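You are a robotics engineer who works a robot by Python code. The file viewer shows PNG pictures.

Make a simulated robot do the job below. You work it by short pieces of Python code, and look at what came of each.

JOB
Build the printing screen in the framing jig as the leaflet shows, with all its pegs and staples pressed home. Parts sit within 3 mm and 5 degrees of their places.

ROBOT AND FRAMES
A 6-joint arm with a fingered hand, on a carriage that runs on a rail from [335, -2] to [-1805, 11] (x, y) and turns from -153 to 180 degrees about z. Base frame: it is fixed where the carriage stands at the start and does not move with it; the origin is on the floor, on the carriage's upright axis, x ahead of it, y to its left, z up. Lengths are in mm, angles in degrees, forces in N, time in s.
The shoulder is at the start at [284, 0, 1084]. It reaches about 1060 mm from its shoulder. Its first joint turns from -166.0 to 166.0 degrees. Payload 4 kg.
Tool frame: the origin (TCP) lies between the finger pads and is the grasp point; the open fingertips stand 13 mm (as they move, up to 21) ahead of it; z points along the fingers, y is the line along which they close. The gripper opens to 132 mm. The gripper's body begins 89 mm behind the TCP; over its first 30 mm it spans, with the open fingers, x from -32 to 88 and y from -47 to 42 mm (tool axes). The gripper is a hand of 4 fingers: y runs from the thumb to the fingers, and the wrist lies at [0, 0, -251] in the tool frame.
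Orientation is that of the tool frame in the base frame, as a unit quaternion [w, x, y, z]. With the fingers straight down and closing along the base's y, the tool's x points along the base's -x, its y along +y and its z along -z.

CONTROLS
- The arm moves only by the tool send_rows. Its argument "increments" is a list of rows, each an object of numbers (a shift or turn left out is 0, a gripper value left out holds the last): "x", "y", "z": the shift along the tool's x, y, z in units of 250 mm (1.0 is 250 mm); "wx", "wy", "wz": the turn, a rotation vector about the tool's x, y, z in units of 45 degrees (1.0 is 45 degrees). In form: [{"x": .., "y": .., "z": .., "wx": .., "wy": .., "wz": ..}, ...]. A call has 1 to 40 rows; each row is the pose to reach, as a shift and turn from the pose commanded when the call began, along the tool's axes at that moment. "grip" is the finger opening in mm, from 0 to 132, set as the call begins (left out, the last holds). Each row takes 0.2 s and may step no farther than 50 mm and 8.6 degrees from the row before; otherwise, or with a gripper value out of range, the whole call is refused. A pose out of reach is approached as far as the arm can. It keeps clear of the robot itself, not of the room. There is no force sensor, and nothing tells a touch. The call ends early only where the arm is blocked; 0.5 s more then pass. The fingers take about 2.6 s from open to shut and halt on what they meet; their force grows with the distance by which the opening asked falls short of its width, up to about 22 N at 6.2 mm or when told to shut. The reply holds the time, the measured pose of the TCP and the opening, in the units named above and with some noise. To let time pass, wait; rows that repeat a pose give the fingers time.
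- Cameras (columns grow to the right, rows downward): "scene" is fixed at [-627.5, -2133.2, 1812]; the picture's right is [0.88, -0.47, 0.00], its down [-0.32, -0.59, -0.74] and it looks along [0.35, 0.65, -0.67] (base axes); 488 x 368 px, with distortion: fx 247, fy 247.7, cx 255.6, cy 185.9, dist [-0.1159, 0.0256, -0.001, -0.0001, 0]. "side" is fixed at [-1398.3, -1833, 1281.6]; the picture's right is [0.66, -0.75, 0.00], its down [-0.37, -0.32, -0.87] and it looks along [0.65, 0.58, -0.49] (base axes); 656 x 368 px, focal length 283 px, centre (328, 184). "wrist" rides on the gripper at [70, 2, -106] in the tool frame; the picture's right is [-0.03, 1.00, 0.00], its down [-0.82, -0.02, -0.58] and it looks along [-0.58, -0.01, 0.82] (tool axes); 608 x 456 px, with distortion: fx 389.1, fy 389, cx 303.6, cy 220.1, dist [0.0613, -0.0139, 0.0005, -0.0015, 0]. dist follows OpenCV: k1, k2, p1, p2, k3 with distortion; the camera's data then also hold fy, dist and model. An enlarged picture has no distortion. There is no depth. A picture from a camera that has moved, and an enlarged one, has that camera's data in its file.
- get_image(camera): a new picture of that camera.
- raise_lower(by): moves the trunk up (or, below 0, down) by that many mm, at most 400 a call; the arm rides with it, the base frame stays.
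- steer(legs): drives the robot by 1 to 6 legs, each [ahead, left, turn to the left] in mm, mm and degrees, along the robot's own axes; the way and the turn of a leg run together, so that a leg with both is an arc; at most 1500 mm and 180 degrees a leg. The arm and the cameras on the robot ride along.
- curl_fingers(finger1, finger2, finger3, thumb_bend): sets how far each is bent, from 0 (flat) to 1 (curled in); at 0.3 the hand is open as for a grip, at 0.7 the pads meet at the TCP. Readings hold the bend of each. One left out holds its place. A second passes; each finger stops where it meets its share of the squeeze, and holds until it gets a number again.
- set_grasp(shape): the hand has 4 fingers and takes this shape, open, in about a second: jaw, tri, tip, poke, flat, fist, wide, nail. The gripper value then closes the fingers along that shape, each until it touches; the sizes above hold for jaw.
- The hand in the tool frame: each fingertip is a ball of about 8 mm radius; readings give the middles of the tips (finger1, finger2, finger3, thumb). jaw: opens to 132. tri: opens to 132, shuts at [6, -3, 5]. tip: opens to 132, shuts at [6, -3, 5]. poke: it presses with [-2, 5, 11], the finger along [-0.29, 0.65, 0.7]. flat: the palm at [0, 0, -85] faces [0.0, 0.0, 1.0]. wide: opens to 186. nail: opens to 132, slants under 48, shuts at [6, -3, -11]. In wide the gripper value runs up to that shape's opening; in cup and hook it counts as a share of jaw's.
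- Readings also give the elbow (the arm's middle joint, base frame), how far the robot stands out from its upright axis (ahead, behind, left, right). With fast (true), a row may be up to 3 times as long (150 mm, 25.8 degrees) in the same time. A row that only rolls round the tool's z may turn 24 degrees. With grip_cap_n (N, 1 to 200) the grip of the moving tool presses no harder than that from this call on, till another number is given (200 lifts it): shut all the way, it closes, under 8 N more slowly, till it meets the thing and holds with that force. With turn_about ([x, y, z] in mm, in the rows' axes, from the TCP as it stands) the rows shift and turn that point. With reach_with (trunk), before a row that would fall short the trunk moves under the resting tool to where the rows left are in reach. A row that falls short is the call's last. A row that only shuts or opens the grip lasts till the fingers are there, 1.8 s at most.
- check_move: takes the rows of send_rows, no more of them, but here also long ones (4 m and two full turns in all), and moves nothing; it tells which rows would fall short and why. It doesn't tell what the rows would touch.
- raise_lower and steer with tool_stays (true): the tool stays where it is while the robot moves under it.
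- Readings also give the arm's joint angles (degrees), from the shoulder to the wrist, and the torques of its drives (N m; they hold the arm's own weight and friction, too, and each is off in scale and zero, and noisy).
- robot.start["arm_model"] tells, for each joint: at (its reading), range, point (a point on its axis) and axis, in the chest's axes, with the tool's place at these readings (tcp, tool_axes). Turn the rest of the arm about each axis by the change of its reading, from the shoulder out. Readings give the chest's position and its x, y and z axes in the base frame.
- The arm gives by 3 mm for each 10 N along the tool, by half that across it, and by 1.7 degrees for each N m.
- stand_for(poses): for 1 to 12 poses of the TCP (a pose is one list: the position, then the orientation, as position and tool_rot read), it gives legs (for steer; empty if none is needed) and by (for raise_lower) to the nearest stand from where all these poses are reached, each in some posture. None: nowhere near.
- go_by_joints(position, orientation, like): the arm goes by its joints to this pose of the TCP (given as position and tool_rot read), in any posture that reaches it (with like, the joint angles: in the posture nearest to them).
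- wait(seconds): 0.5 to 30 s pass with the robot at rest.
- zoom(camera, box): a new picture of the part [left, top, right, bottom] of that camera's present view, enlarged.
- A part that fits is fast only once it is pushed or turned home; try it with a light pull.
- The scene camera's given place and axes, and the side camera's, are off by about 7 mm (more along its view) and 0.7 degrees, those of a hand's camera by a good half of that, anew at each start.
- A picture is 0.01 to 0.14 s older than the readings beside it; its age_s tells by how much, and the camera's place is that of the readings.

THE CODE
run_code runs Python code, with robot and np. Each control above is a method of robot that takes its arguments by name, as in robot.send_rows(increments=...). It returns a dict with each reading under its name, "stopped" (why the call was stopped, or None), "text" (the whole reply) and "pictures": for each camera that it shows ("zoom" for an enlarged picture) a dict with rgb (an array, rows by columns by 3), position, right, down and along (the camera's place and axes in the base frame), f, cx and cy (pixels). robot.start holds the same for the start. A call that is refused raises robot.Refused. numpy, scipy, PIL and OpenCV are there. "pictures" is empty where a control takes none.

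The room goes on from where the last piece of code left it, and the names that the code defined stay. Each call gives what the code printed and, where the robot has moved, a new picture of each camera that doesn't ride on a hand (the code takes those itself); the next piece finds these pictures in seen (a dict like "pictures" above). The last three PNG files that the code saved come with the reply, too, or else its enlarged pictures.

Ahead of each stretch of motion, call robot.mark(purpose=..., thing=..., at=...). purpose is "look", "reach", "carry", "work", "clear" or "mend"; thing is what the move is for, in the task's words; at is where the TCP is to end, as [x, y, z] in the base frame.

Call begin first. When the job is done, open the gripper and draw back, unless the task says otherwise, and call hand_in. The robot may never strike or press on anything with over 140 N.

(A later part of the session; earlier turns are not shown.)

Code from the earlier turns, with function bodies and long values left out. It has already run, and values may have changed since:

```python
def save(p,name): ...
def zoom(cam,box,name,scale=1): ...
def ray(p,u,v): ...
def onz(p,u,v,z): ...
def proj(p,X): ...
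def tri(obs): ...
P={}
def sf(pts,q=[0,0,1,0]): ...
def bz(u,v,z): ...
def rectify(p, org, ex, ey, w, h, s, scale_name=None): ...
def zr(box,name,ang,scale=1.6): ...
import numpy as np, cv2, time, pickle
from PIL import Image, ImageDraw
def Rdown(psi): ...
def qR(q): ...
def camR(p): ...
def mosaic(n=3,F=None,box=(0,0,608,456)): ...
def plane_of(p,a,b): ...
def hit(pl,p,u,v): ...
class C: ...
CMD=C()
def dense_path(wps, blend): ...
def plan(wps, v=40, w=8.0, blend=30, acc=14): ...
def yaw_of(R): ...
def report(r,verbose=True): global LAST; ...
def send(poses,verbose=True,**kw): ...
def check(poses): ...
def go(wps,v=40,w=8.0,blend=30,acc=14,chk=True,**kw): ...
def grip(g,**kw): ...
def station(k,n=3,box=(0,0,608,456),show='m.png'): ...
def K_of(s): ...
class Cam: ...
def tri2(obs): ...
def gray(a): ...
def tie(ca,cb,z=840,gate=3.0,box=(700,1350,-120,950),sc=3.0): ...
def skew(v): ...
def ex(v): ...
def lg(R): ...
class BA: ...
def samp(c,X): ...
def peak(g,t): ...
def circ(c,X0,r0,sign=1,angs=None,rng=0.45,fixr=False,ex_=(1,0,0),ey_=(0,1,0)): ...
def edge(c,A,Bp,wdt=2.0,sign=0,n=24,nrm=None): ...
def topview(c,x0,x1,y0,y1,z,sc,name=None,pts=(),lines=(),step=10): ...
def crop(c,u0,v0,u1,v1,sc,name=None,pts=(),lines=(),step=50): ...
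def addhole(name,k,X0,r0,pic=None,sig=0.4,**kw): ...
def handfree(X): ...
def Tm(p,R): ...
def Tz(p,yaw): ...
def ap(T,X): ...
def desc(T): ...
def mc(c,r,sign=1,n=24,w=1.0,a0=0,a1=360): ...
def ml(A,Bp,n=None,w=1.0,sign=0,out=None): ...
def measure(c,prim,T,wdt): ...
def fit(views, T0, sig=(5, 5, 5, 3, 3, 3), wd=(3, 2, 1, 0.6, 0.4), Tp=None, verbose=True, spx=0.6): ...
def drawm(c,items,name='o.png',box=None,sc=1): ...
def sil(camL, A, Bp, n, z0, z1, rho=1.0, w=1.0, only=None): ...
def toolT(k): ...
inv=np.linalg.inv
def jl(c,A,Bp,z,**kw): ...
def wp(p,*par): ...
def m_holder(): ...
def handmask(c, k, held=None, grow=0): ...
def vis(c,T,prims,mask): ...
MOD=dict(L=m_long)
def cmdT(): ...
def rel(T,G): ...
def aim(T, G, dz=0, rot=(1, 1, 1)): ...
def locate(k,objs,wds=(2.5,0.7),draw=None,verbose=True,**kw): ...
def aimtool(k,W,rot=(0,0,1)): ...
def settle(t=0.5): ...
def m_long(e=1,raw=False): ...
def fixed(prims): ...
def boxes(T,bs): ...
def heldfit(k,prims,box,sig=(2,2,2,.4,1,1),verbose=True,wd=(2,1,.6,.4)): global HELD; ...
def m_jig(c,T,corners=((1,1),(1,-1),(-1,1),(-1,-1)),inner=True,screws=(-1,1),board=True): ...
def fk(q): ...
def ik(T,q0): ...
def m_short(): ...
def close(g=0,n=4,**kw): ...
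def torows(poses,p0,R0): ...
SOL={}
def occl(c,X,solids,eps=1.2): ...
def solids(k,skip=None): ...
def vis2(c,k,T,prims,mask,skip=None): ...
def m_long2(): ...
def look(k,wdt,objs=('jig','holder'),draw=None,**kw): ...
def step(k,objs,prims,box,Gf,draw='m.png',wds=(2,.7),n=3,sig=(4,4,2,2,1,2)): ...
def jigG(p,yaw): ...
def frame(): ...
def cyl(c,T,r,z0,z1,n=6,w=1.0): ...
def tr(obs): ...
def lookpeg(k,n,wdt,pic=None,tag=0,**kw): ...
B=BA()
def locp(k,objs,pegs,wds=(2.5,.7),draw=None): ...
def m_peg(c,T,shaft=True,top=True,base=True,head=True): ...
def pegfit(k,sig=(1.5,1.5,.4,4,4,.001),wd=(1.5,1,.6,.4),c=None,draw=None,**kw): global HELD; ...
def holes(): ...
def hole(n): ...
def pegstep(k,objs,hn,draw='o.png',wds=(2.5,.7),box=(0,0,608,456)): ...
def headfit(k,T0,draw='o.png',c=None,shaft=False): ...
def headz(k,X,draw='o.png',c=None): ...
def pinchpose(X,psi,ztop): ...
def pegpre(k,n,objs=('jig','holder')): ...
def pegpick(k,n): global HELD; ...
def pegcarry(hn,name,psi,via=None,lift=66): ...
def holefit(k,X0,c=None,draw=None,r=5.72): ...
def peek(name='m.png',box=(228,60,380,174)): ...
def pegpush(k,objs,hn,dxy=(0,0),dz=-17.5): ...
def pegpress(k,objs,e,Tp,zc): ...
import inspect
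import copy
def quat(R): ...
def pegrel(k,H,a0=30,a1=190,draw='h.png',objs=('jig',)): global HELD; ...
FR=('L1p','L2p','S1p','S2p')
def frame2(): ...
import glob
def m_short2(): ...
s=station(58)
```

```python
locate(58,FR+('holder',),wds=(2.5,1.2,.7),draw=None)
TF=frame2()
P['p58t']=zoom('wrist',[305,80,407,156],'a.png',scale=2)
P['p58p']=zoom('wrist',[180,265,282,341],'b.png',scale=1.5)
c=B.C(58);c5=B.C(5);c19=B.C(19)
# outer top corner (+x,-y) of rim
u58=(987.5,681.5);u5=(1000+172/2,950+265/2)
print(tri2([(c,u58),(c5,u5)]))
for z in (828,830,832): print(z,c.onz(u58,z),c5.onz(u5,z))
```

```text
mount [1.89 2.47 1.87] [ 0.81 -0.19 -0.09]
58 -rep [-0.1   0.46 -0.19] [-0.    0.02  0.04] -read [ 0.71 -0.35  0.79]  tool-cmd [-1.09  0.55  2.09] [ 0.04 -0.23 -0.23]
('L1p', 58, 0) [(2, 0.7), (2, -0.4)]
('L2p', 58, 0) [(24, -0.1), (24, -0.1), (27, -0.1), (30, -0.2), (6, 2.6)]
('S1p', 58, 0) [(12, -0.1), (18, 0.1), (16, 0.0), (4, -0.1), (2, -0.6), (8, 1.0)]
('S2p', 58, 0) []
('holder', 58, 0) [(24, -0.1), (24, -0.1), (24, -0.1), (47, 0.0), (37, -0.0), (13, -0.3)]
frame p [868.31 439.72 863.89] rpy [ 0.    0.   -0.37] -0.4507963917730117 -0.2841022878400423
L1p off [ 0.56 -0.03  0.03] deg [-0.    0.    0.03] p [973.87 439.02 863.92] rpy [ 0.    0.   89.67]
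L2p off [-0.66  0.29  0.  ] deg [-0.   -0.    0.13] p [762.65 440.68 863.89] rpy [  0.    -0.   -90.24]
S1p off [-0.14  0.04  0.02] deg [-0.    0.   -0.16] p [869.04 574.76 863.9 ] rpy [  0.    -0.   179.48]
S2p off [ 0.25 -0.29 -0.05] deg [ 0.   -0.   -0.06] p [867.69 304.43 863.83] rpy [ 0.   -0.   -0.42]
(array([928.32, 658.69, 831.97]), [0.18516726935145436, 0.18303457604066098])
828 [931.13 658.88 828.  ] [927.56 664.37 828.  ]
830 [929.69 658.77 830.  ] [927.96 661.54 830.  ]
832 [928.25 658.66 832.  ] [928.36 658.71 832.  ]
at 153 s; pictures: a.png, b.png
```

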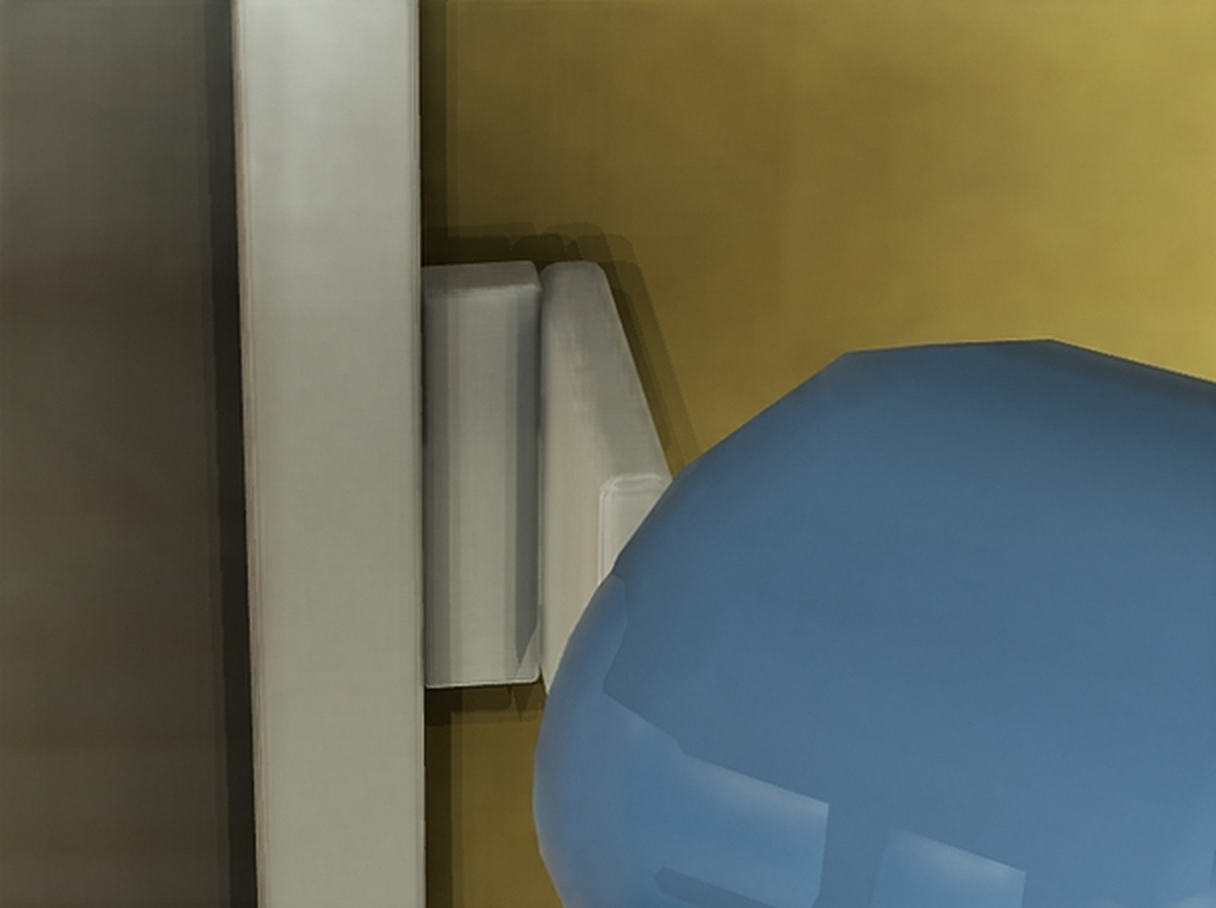

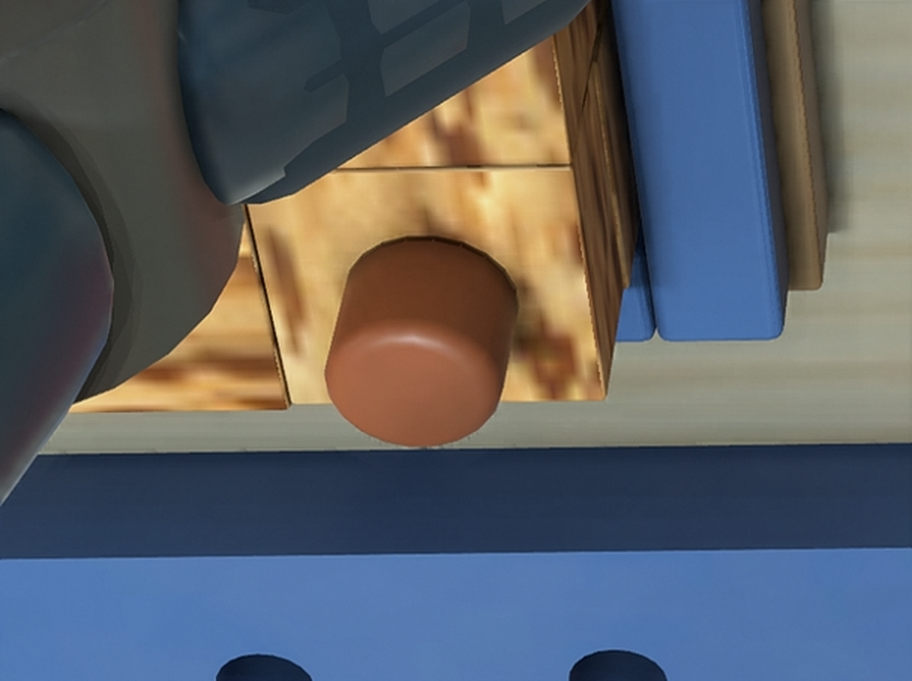

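```python
ct=B.C(58,P['p58t'])
for nm,ua,ub in (('foot -x',(540/2,290/2),(1200+530,97)),('foot +x',(540/2,683/2),(1200+471,300))):
    print(nm,tri2([(ct,ua),(c19,ub)]))
for z in (824,826,828,830): print(z,ct.onz((540/2,290/2),z),ct.onz((540/2,683/2),z),ct.onz((540/2,262/2),z))
for z in (855,860,865,870): print(z,ct.onz((602/2,480/2),z),ct.onz((668/2,478/2),z))
for u in ((968,10),(1017,10),(986,652),(1023,650),(1300,668),(1300,643),(1810,630),(1810,608)): print(u,c.onz(u,832))
topview(c,740,950,640,900,832,5,'a.png')
```

```text
foot -x (array([826.64, 672.05, 831.18]), [2.514393591191695, 2.469349835039232])
foot +x (array([850.08, 672.93, 831.82]), [1.9980987707041171, 1.8714767744981833])
824 [829.3  672.92 824.  ] [853.63 673.85 824.  ] [827.66 672.86 824.  ]
826 [828.63 672.71 826.  ] [852.79 673.63 826.  ] [827.   672.65 826.  ]
828 [827.97 672.49 828.  ] [851.94 673.41 828.  ] [826.35 672.43 828.  ]
830 [827.31 672.28 830.  ] [851.1  673.19 830.  ] [825.7  672.22 830.  ]
855 [829.23 673.25 855.  ] [829.22 676.73 855.  ]
860 [827.36 672.64 860.  ] [827.35 676.04 860.  ]
865 [825.48 672.03 865.  ] [825.47 675.36 865.  ]
870 [823.6  671.41 870.  ] [823.6  674.67 870.  ]
(968, 10) [765.73 653.62 832.  ]
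(1017, 10) [766.02 663.22 832.  ]
(986, 652) [918.4  658.18 832.  ]
(1023, 650) [918.02 668.17 832.  ]
(1300, 668) [926.04 743.83 832.  ]
(1300, 643) [917.79 742.52 832.  ]
(1810, 630) [917.34 877.45 832.  ]
(1810, 608) [910.35 874.63 832.  ]
at 153 s; pictures: a.png
```

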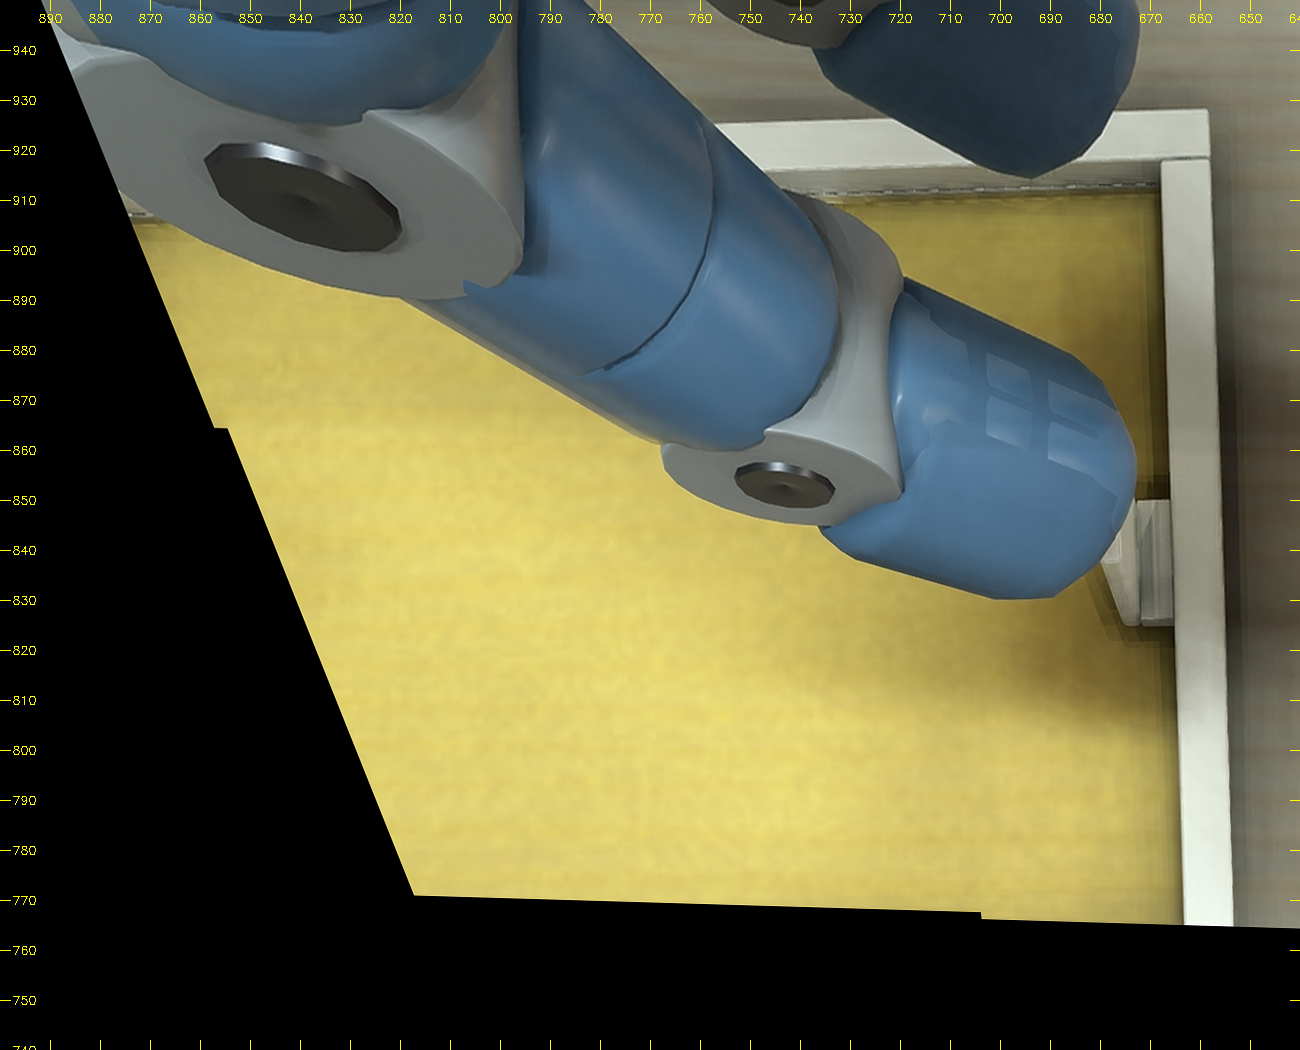

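```python
R=Rdown(1.75);p=np.array([839.1,674.3,857.7])-R[:,0]*18
robot.mark(purpose='reach',thing='mesh',at=list(p.round(1)))
r=go([(p+[0,0,45],R),(p,R)],v=[36,14],blend=25)
s=station(59);B.add_station(59,s)
locate(59,FR+('holder',),wds=(2.5,1.2,.7),draw=None)
```

```text
t 155.1 cmd [857.1 674.8 857.7] yaw 1.75 | dp [-0.4  0.7 -0.1] dr [ 0.12 -0.23 -0.03] | w 31.6 stopped None chest [456.3, 192.4, 1085.2] 
   tips [[18.6, 23.8, 5.0], [-18.1, 23.3, 4.8], [-18.1, -24.0, 5.0], [17.9, -23.5, 5.1]] 
   q [-7.1, 46.3, 0.0, 89.0, 0.0, 44.5, -41.4] tau [-0.77, -26.48, 0.16, -7.63, -0.05, 0.16, 0.08]
cam in cmd tool [  69.29    1.17 -106.9 ] [-0.22 -0.17  0.03]
mount [1.9  2.48 1.87] [ 0.81 -0.19 -0.09]
59 -rep [-0.51  0.69 -0.65] [0.02 0.03 0.03] -read [0.55 0.17 0.31]  tool-cmd [0.16 0.82 0.21] [ 0.24 -0.13 -0.01]
('L1p', 59, 0) []
('L2p', 59, 0) []
('S1p', 59, 0) [(1, 4.7)]
('S2p', 59, 0) []
('holder', 59, 0) [(15, 0.0), (14, -0.0), (8, -0.3)]
at 155 s; pictures: scene, side, m.png
```

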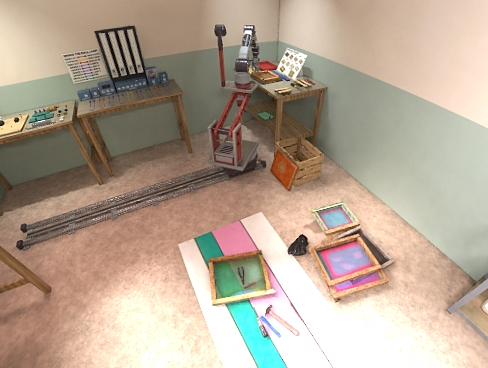

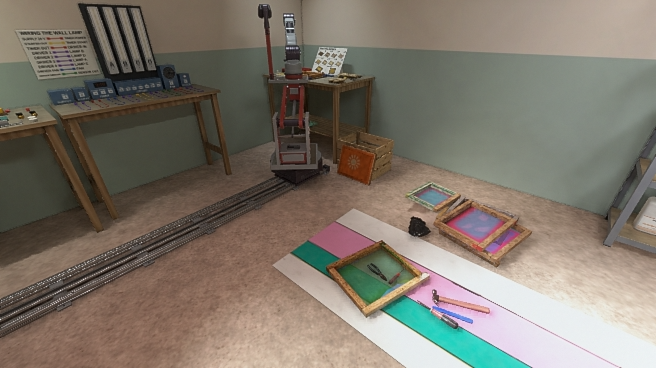

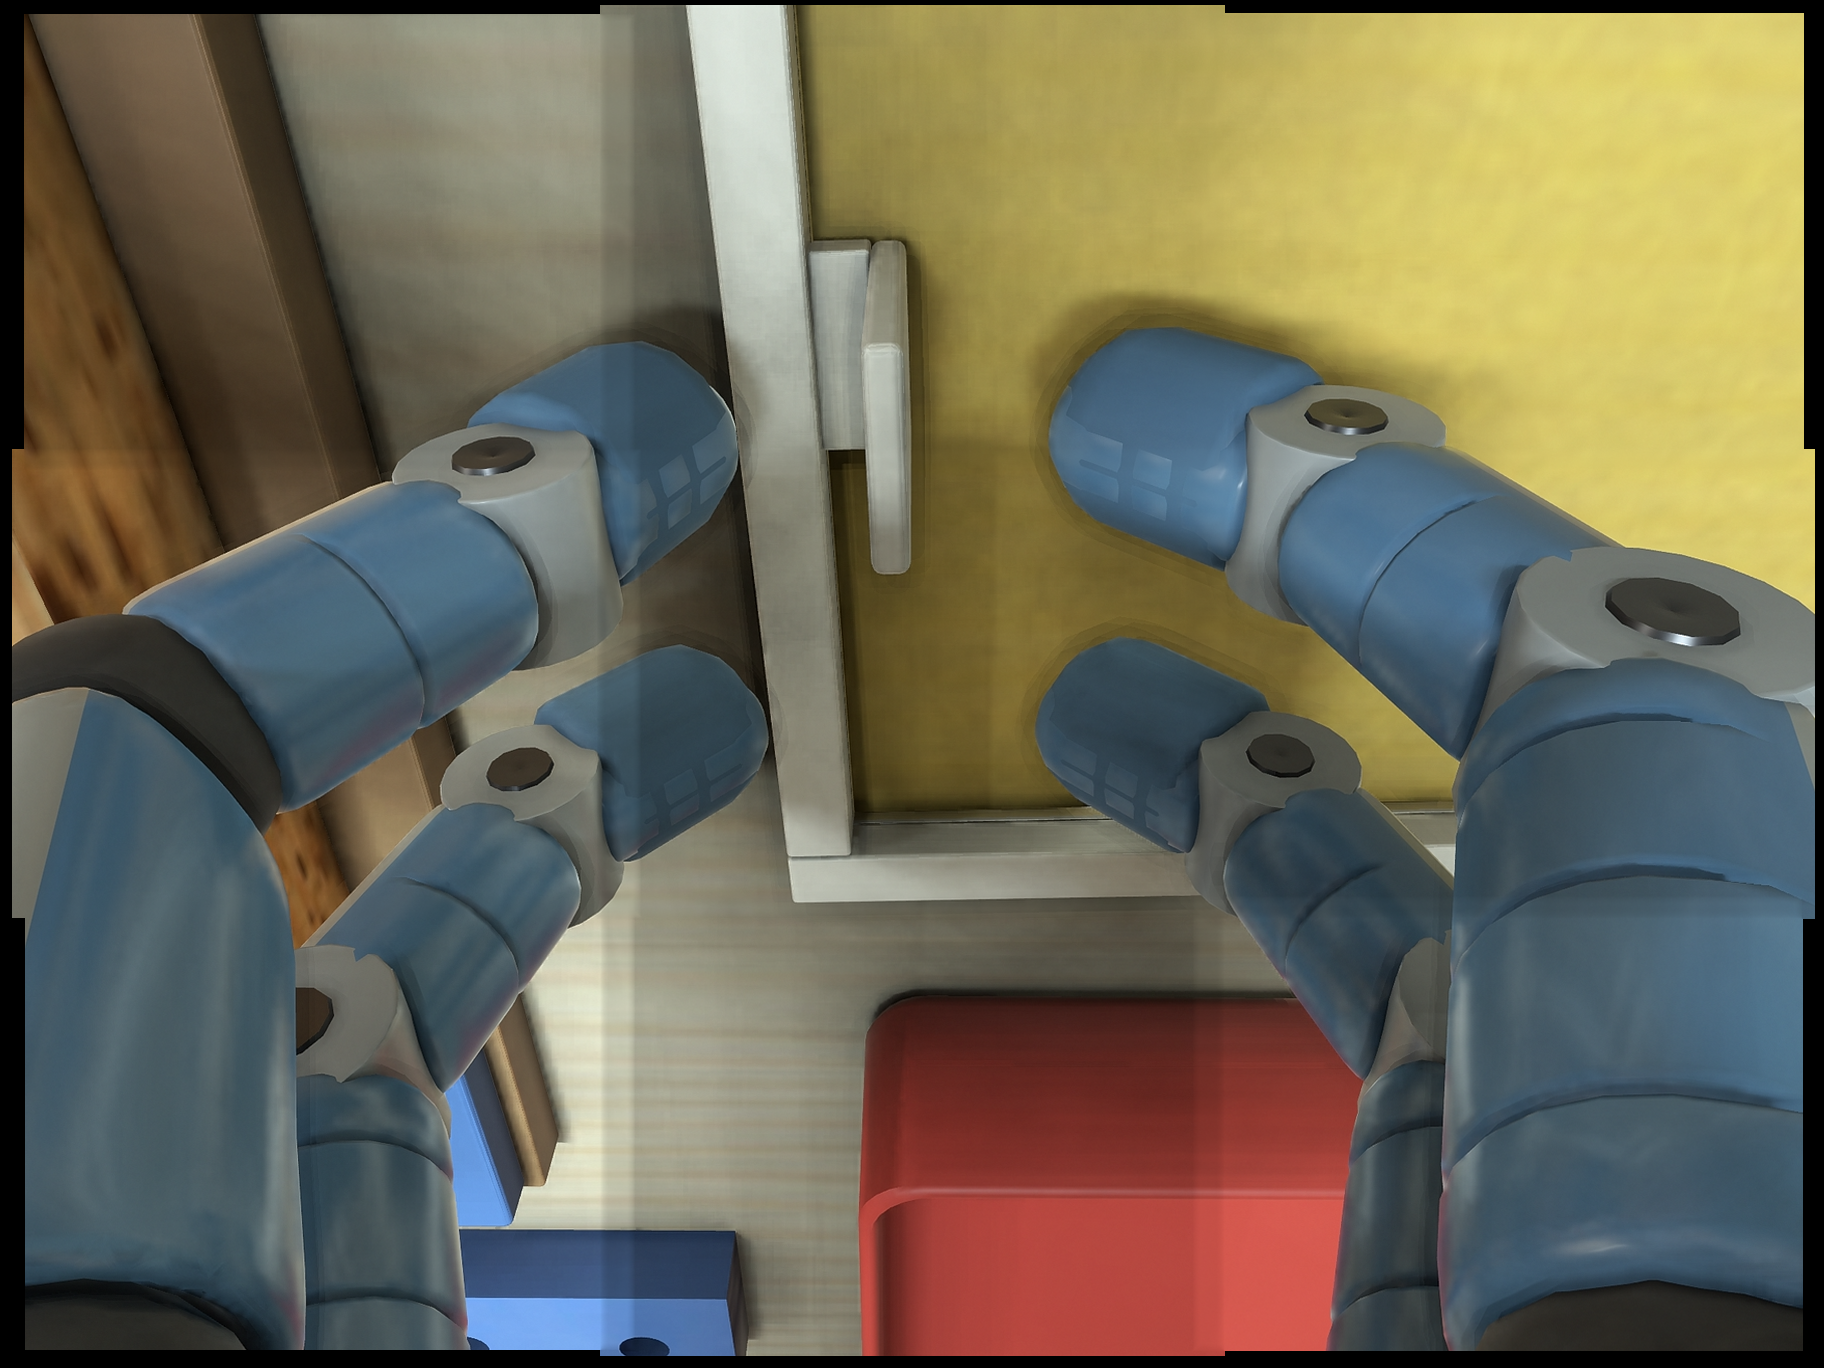

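```python
for n_,s_ in dict(mw=1.5,ml=3,mr=1.,tz=3,ty=1.5,tt=.6,tw=1).items(): B.par[n_]=[0.,s_]
def m_mesh(tab=True):
    pr=[ml((-86,0,0),(86,0,0),n=50),wp(ml((-76,10,0),(-15,10,0),n=20),('mr',(0,1,0))),wp(ml((15,10,0),(76,10,0),n=20),('mr',(0,1,0)))]
    for s in (-1,1):
        pr+=[wp(ml((s*89,2,0),(s*89,236,0),n=70),('mw',(s,0,0))),wp(ml((s*79,13,0),(s*79,225,0),n=70,w=.7),('mw',(s,0,0)),('mr',(-s,0,0)))]
    pr+=[wp(ml((-87,238,0),(87,238,0),n=50),('ml',(0,1,0)))]
    if tab:
        for s in (-1,1):
            pr+=[wp(ml((-10.5,18+s*2,29.6),(10.5,18+s*2,29.6),n=12),('ty',(0,1,0)),('tt',(0,s,0)),('tz',(0,0,1))),wp(ml((s*11.8,17,29.8),(s*11.8,19,29.8),n=5),('tw',(s,0,0)),('ty',(0,1,0)),('tz',(0,0,1)))]
    return pr
MOD['M']=m_mesh
Rz=ex(np.radians([0,0,1.75]))
B.obj['M@0']=dict(T=Tz(np.array([928.3,658.7,831.9])-Rz@[89,0,0],1.75),lev=('bartop',-20,0.3))
c=B.C(59);print(ap(inv(B.obj['M@0']['T']),np.array([c.onz(u,862) for u in ((866,346),(902,344),(874,574),(910,573))])))
for k in (58,59,19,5,1):
    c=B.C(k);T=B.obj['M@0']['T']
    drawm(c,[(T,fixed(m_mesh()))],f'z{k}.png')
im=Image.new('RGB',(1824,1368))
im.paste(Image.open('z59.png').crop((600,0,1512,1000)).resize((912,1000)),(0,0));im.paste(Image.open('z5.png').crop((1000,950,1500,1368)).resize((900,752)),(912,0));im.paste(Image.open('z1.png').crop((1400,700,1700,900)).resize((900,600)),(912,760));im.save('a.png')
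```

```text
[[-12.27  17.08  30.1 ]
 [-12.37  20.3   30.1 ]
 [ 11.31  16.76  30.1 ]
 [ 11.28  20.39  30.1 ]]
at 155 s; pictures: z5.png, z1.png, a.png
```

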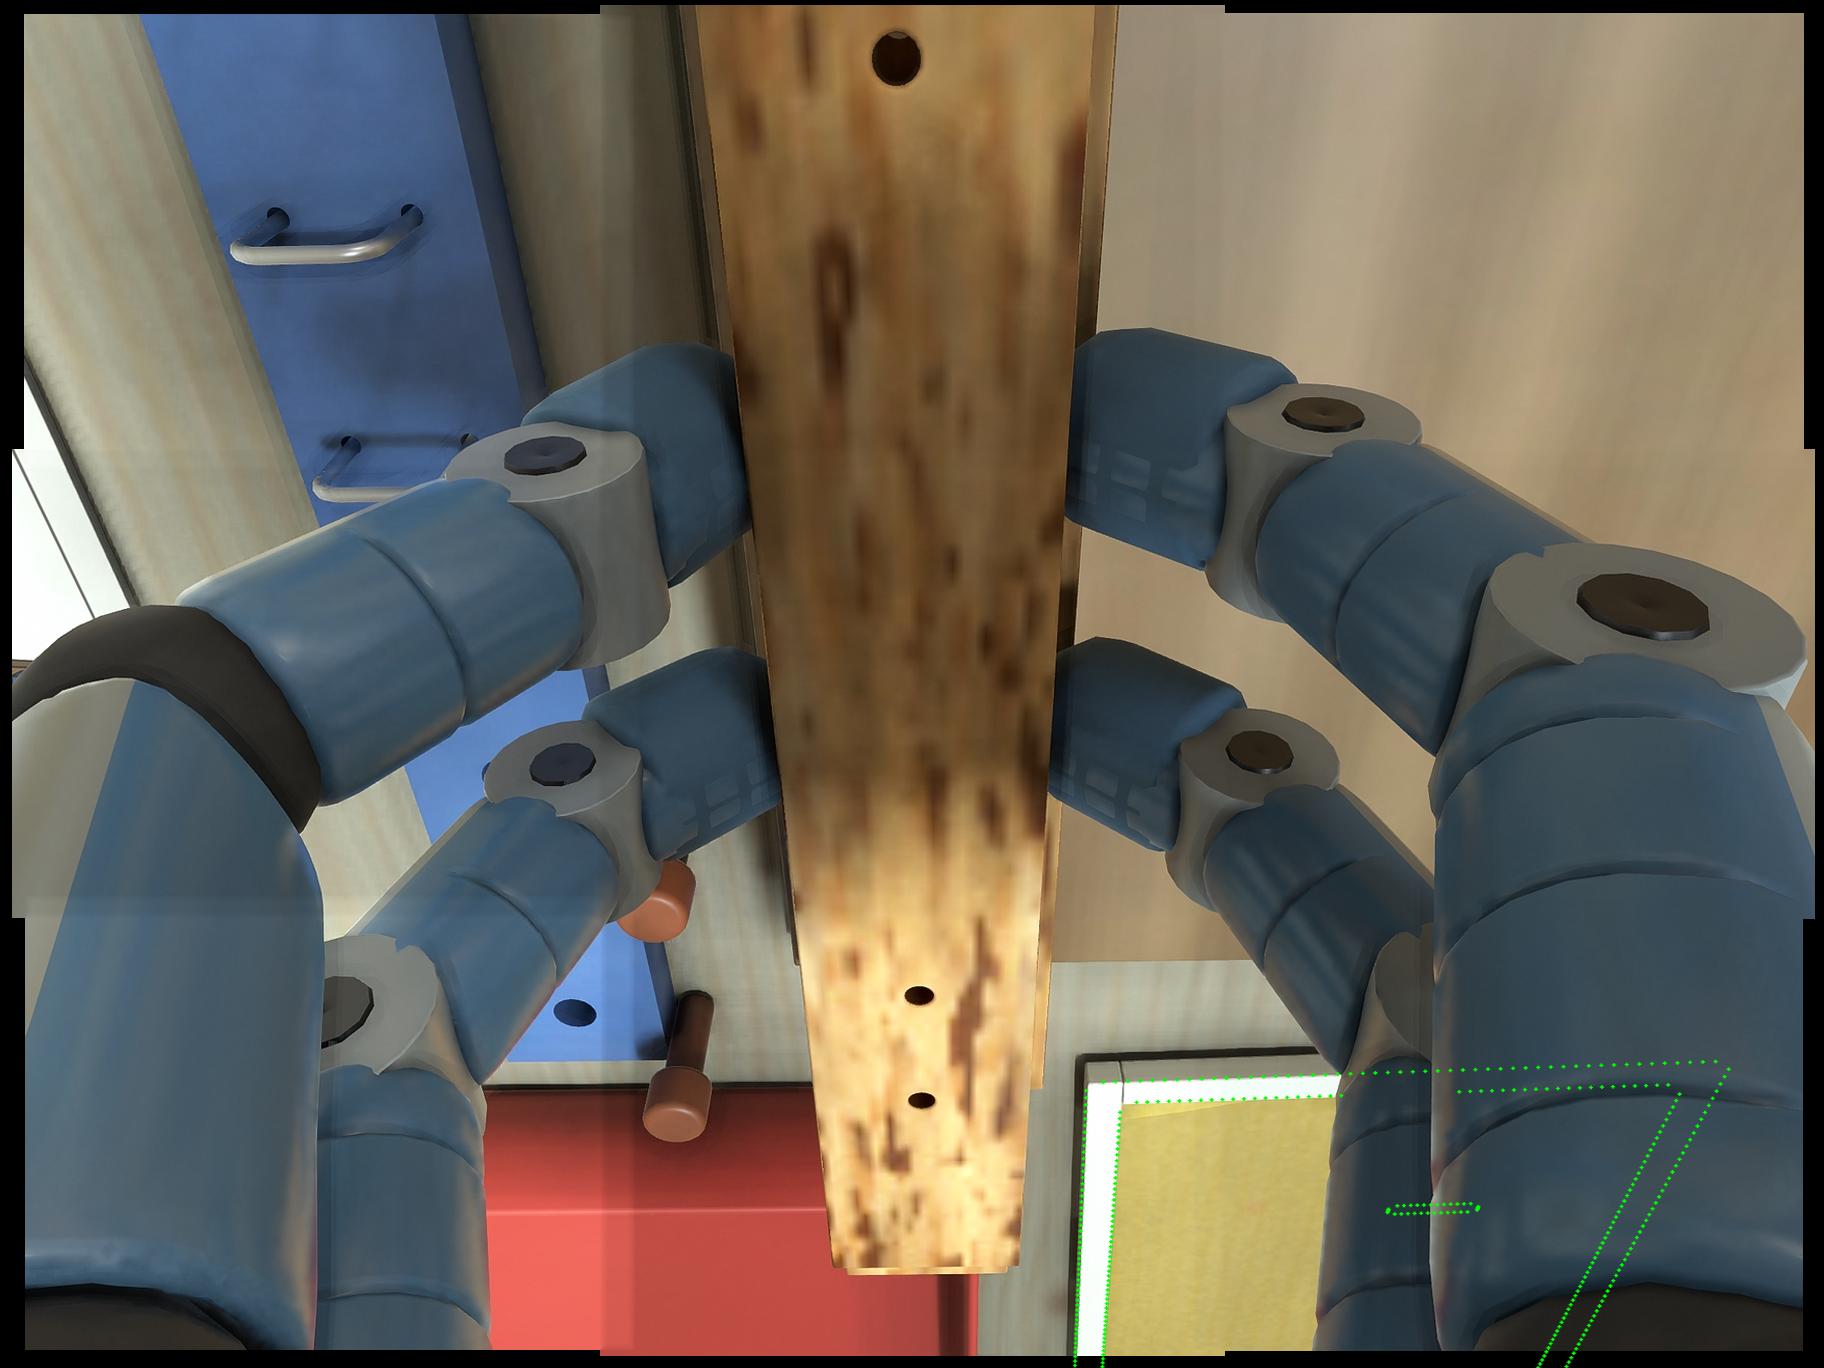

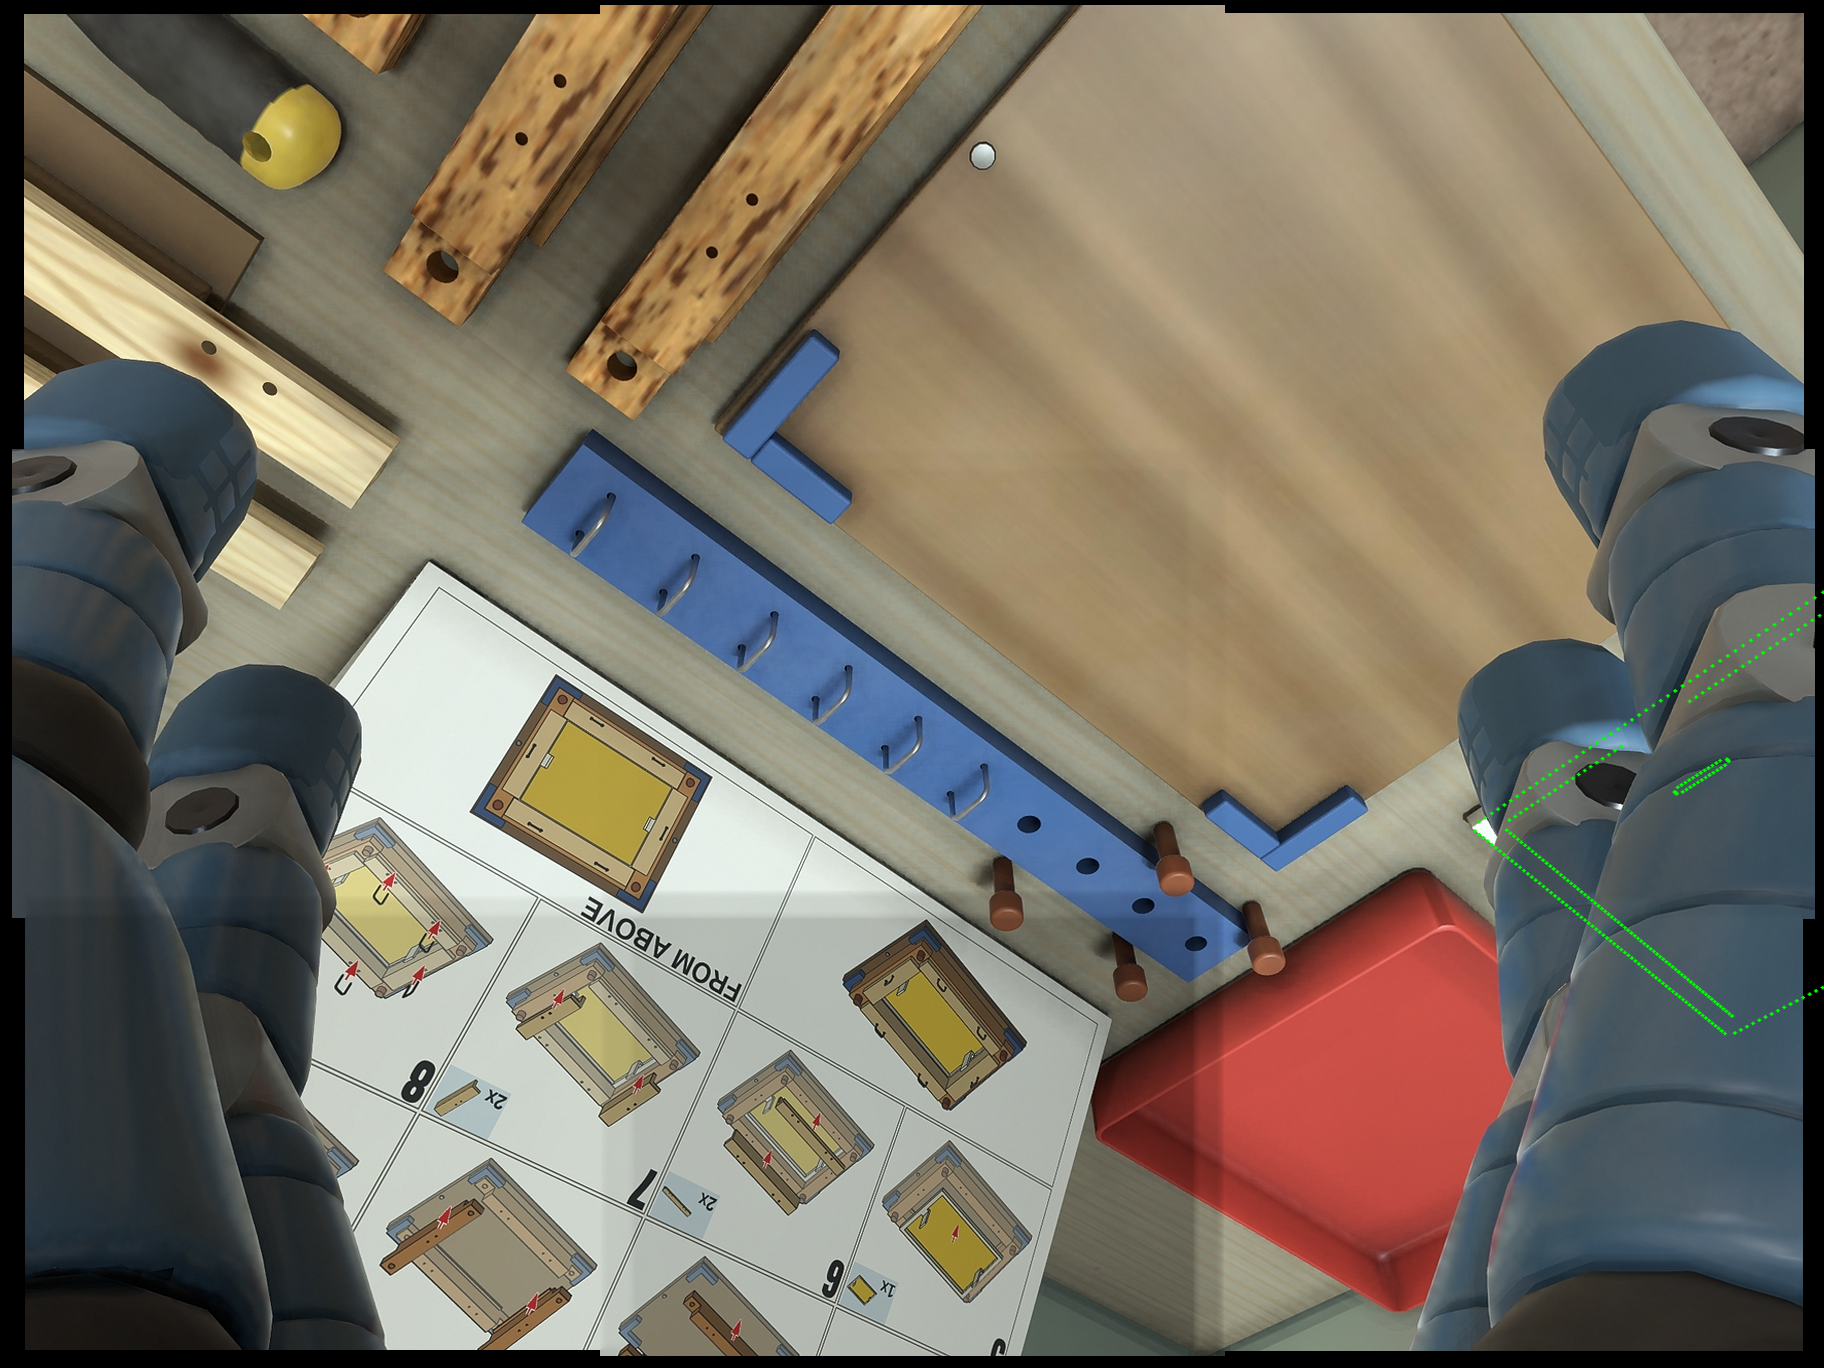

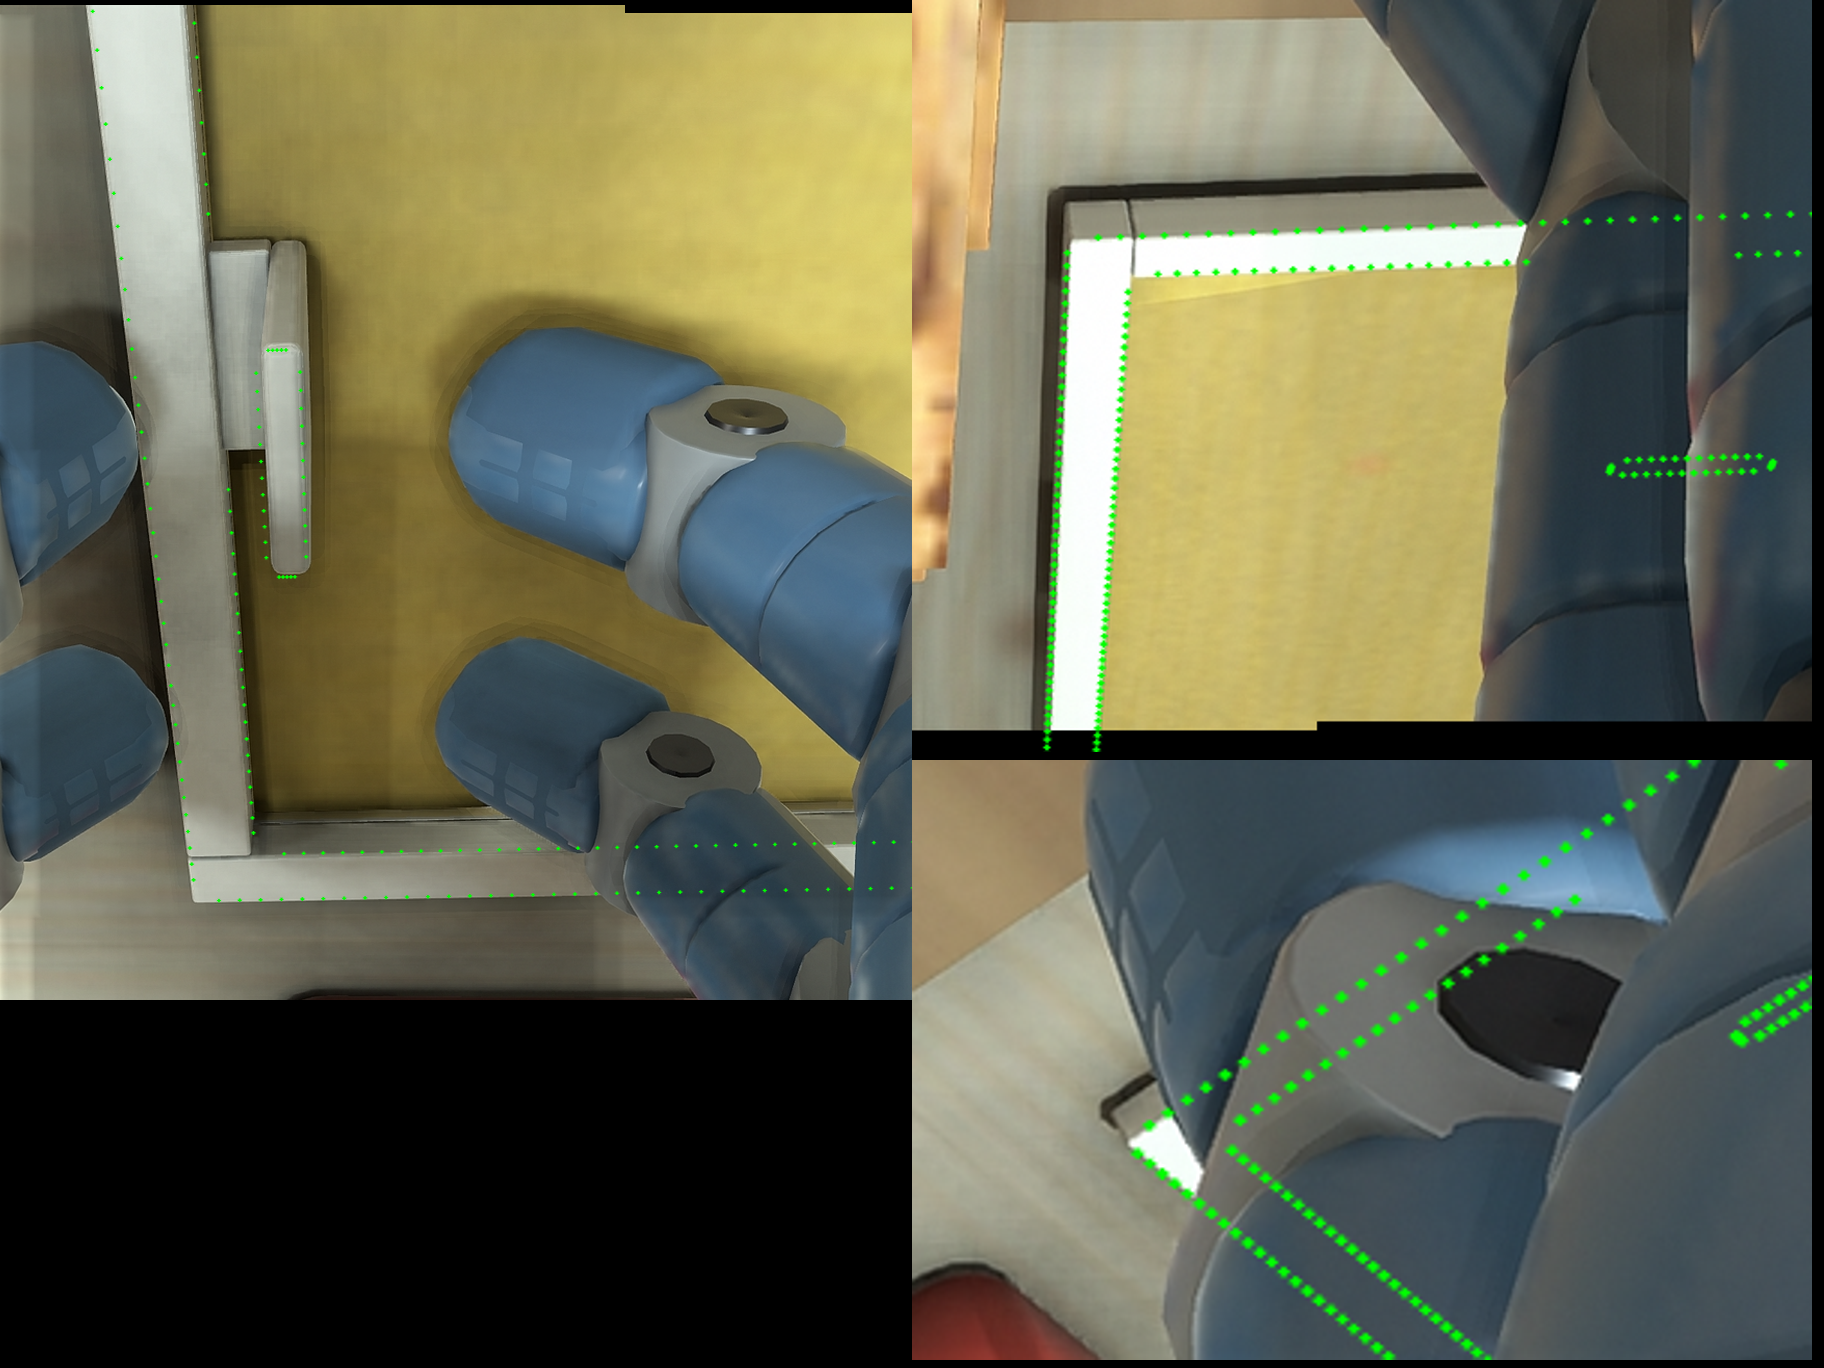

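```python
B.par['ty'][0]=0.4
def lookmesh(k,on,wdt,tab=True,grow=-1.5):
    c=B.C(k);T=B.obj[on]['T'];mk=handmask(c,k,None,grow=grow)
    pr=m_mesh(tab);pr=[p for i,p in enumerate(pr) if i!=7]
    pr=vis2(c,k,T,pr,mk,on);B.see(on,k,pr,wdt);return c,(T,fixed(pr))
for wdt in (1.2,.7,.5):
    for k in (58,59,19,5): lookmesh(k,'M@0',wdt,tab=(k==59))
    B.solve(it=7,verbose=False)
B.show([58,59,19,5]);B.eshow([58,59,19,5])
print({n:round(float(B.par[n][0]),2) for n in 'mw ml mr tz ty tt tw'.split()},desc(B.obj['M@0']['T']))
c,it=lookmesh(59,'M@0',.5);drawm(c,[it],'a.png',box=(650,150,1250,950),sc=1.7)
print('tab top in tool',ap(inv(toolT(59))@B.obj['M@0']['T'],[0,18+B.par['ty'][0],30+B.par['tz'][0]]))
```

```text
58 -rep [-0.12  0.49 -0.18] [-0.01  0.02  0.03] -read [ 0.69 -0.34  0.8 ]  tool-cmd [-1.11  0.56  2.1 ] [ 0.03 -0.23 -0.24]
59 -rep [-0.64  0.83 -0.57] [0.02 0.03 0.01] -read [0.41 0.29 0.39]  tool-cmd [0.02 0.94 0.29] [ 0.25 -0.13 -0.02]
19 -rep [-0.2  -0.12  0.14] [-0.    0.05 -0.01] -read [ 0.55 -0.16 -0.51]  tool-cmd [ 0.15  0.99 -1.56] [0.05 0.03 0.27]
5 -rep [-0.68  0.96 -0.31] [-0.02  0.01 -0.  ] -read [ 0.18 -2.22 -0.86]  tool-cmd [-0.09 -0.75  0.28] [ 0.29  0.01 -0.13]
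('jig', 5, 0) [(4, -0.7), (10, -0.1)]
('holder', 5, 0) [(25, -0.0), (29, 0.0), (6, 0.0)]
('jig', 19, 0) [(16, 0.1), (2, -0.1), (14, 0.4)]
('holder', 19, 0) [(24, -0.1), (24, -0.1), (24, -0.1), (44, -0.0), (33, -0.0)]
('L1', 19, 0) [(24, 0.2), (18, 0.2), (12, -0.3), (4, 0.8)]
('P2@0', 5, 0) [(6, -0.2), (6, -0.3), (6, 1.1), (6, 0.3), (12, 0.0), (12, 0.2)]
('P2@0', 19, 0) [(6, 0.3), (6, -0.1), (6, -0.4), (6, -0.3), (12, 0.1), (12, 0.1)]
('L1p', 58, 0) [(2, 0.7), (2, -0.5)]
('L2p', 58, 0) [(24, -0.1), (24, -0.1), (27, -0.1), (30, -0.2), (6, 2.6)]
('S1p', 58, 0) [(12, -0.1), (18, 0.1), (16, -0.0), (4, -0.1), (2, -0.7), (8, 1.1)]
('S2p', 58, 0) []
('holder', 58, 0) [(24, -0.1), (24, -0.1), (24, -0.1), (47, 0.0), (37, -0.0), (13, -0.2)]
('L1p', 59, 0) []
('L2p', 59, 0) []
('S1p', 59, 0) [(1, 5.0)]
('S2p', 59, 0) []
('holder', 59, 0) [(15, 0.1), (14, -0.0), (8, -0.2)]
('M@0', 58, 0) [(47, -0.1), (19, 0.0), (15, 0.2), (6, -0.1), (7, -0.2)]
('M@0', 59, 0) [(20, 0.2), (7, -2.0), (20, -0.2), (17, -0.1), (12, 1.2), (12, -0.2), (5, 0.1), (12, -0.2), (5, -0.1)]
('M@0', 19, 0) [(15, -0.1), (2, 0.6), (7, 0.5)]
('M@0', 5, 0) [(15, -0.3), (15, 0.4), (47, 0.2), (49, -0.4)]
{'mw': 0.3, 'ml': 0.0, 'mr': -0.12, 'tz': -0.48, 'ty': 1.15, 'tt': 0.16, 'tw': 0.14} p [838.75 655.59 832.47] rpy [ 0.   -0.    1.75]
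tab top in tool [18.96 -0.47 -4.04]
at 155 s; pictures: a.png
```

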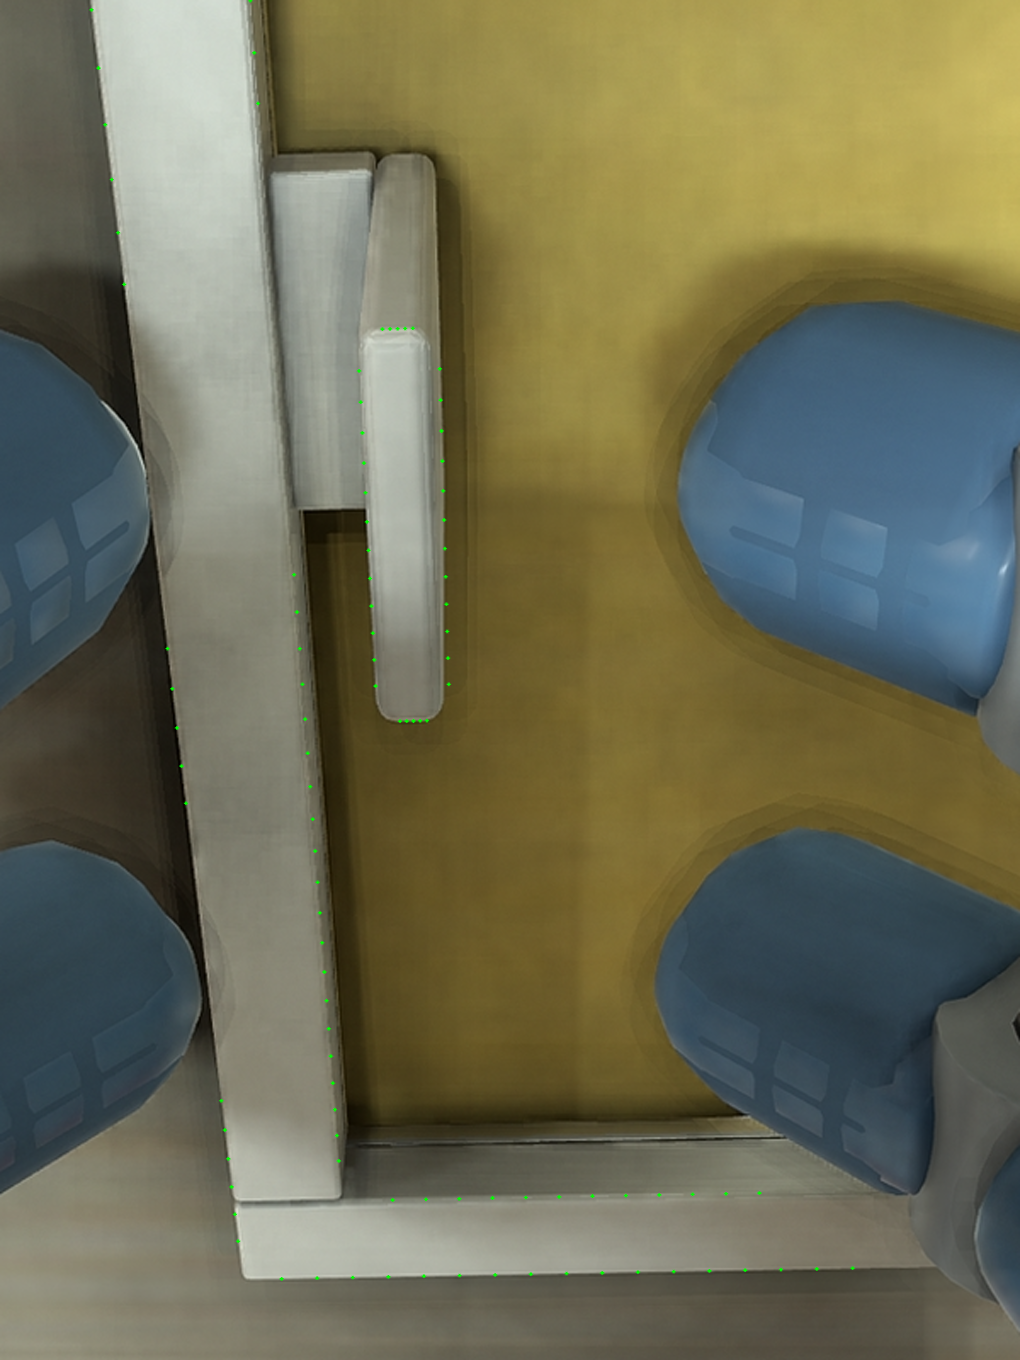

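```python
r=close(0,n=4,grip_cap_n=200)
robot.mark(purpose='carry',thing='mesh',at=[886,340,873])
HELD=inv(toolT(59))@B.obj['M@0']['T']
r=go([(CMD.p+[0,0,20],CMD.R)],v=6)
s=station(60);B.add_station(60,s)
pz=zoom('side',[262,60,317,90],'b.png',scale=1.5)
```

```text
t 157.4 cmd [857.1 674.8 857.7] yaw 1.75 | dp [0.  1.1 0.1] dr [ 0.23 -0.23 -0.03] | w 0.0 stopped None chest [456.3, 192.4, 1085.1] 
   tips [[18.1, 8.4, 4.8], [-17.6, 4.9, 4.0], [-17.8, -4.1, 3.5], [17.7, -5.1, 4.0]] 
   q [-7.1, 46.3, 0.0, 88.9, 0.0, 44.5, -41.4] tau [-0.81, -26.77, 0.27, -7.02, -0.01, 0.07, 0.08]
t 158.6 cmd [857.1 674.8 877.7] yaw 1.75 | dp [ 0.3 -0.   1.1] dr [ 0.12 -0.34 -0.03] | w 0.0 stopped None chest [456.3, 192.4, 1085.2] 
   tips [[18.1, 8.4, 4.8], [-17.6, 4.9, 4.0], [-17.8, -4.1, 3.5], [17.7, -5.1, 4.0]] 
   q [-7.1, 44.5, 0.0, 89.0, -0.1, 46.4, -41.4] tau [-0.93, -26.26, 0.3, -7.6, -0.04, 0.14, 0.1]
cam in cmd tool [  69.79    1.18 -106.6 ] [-0.09 -0.17  0.01]
at 159 s; pictures: scene, side, m.png, b.png
```

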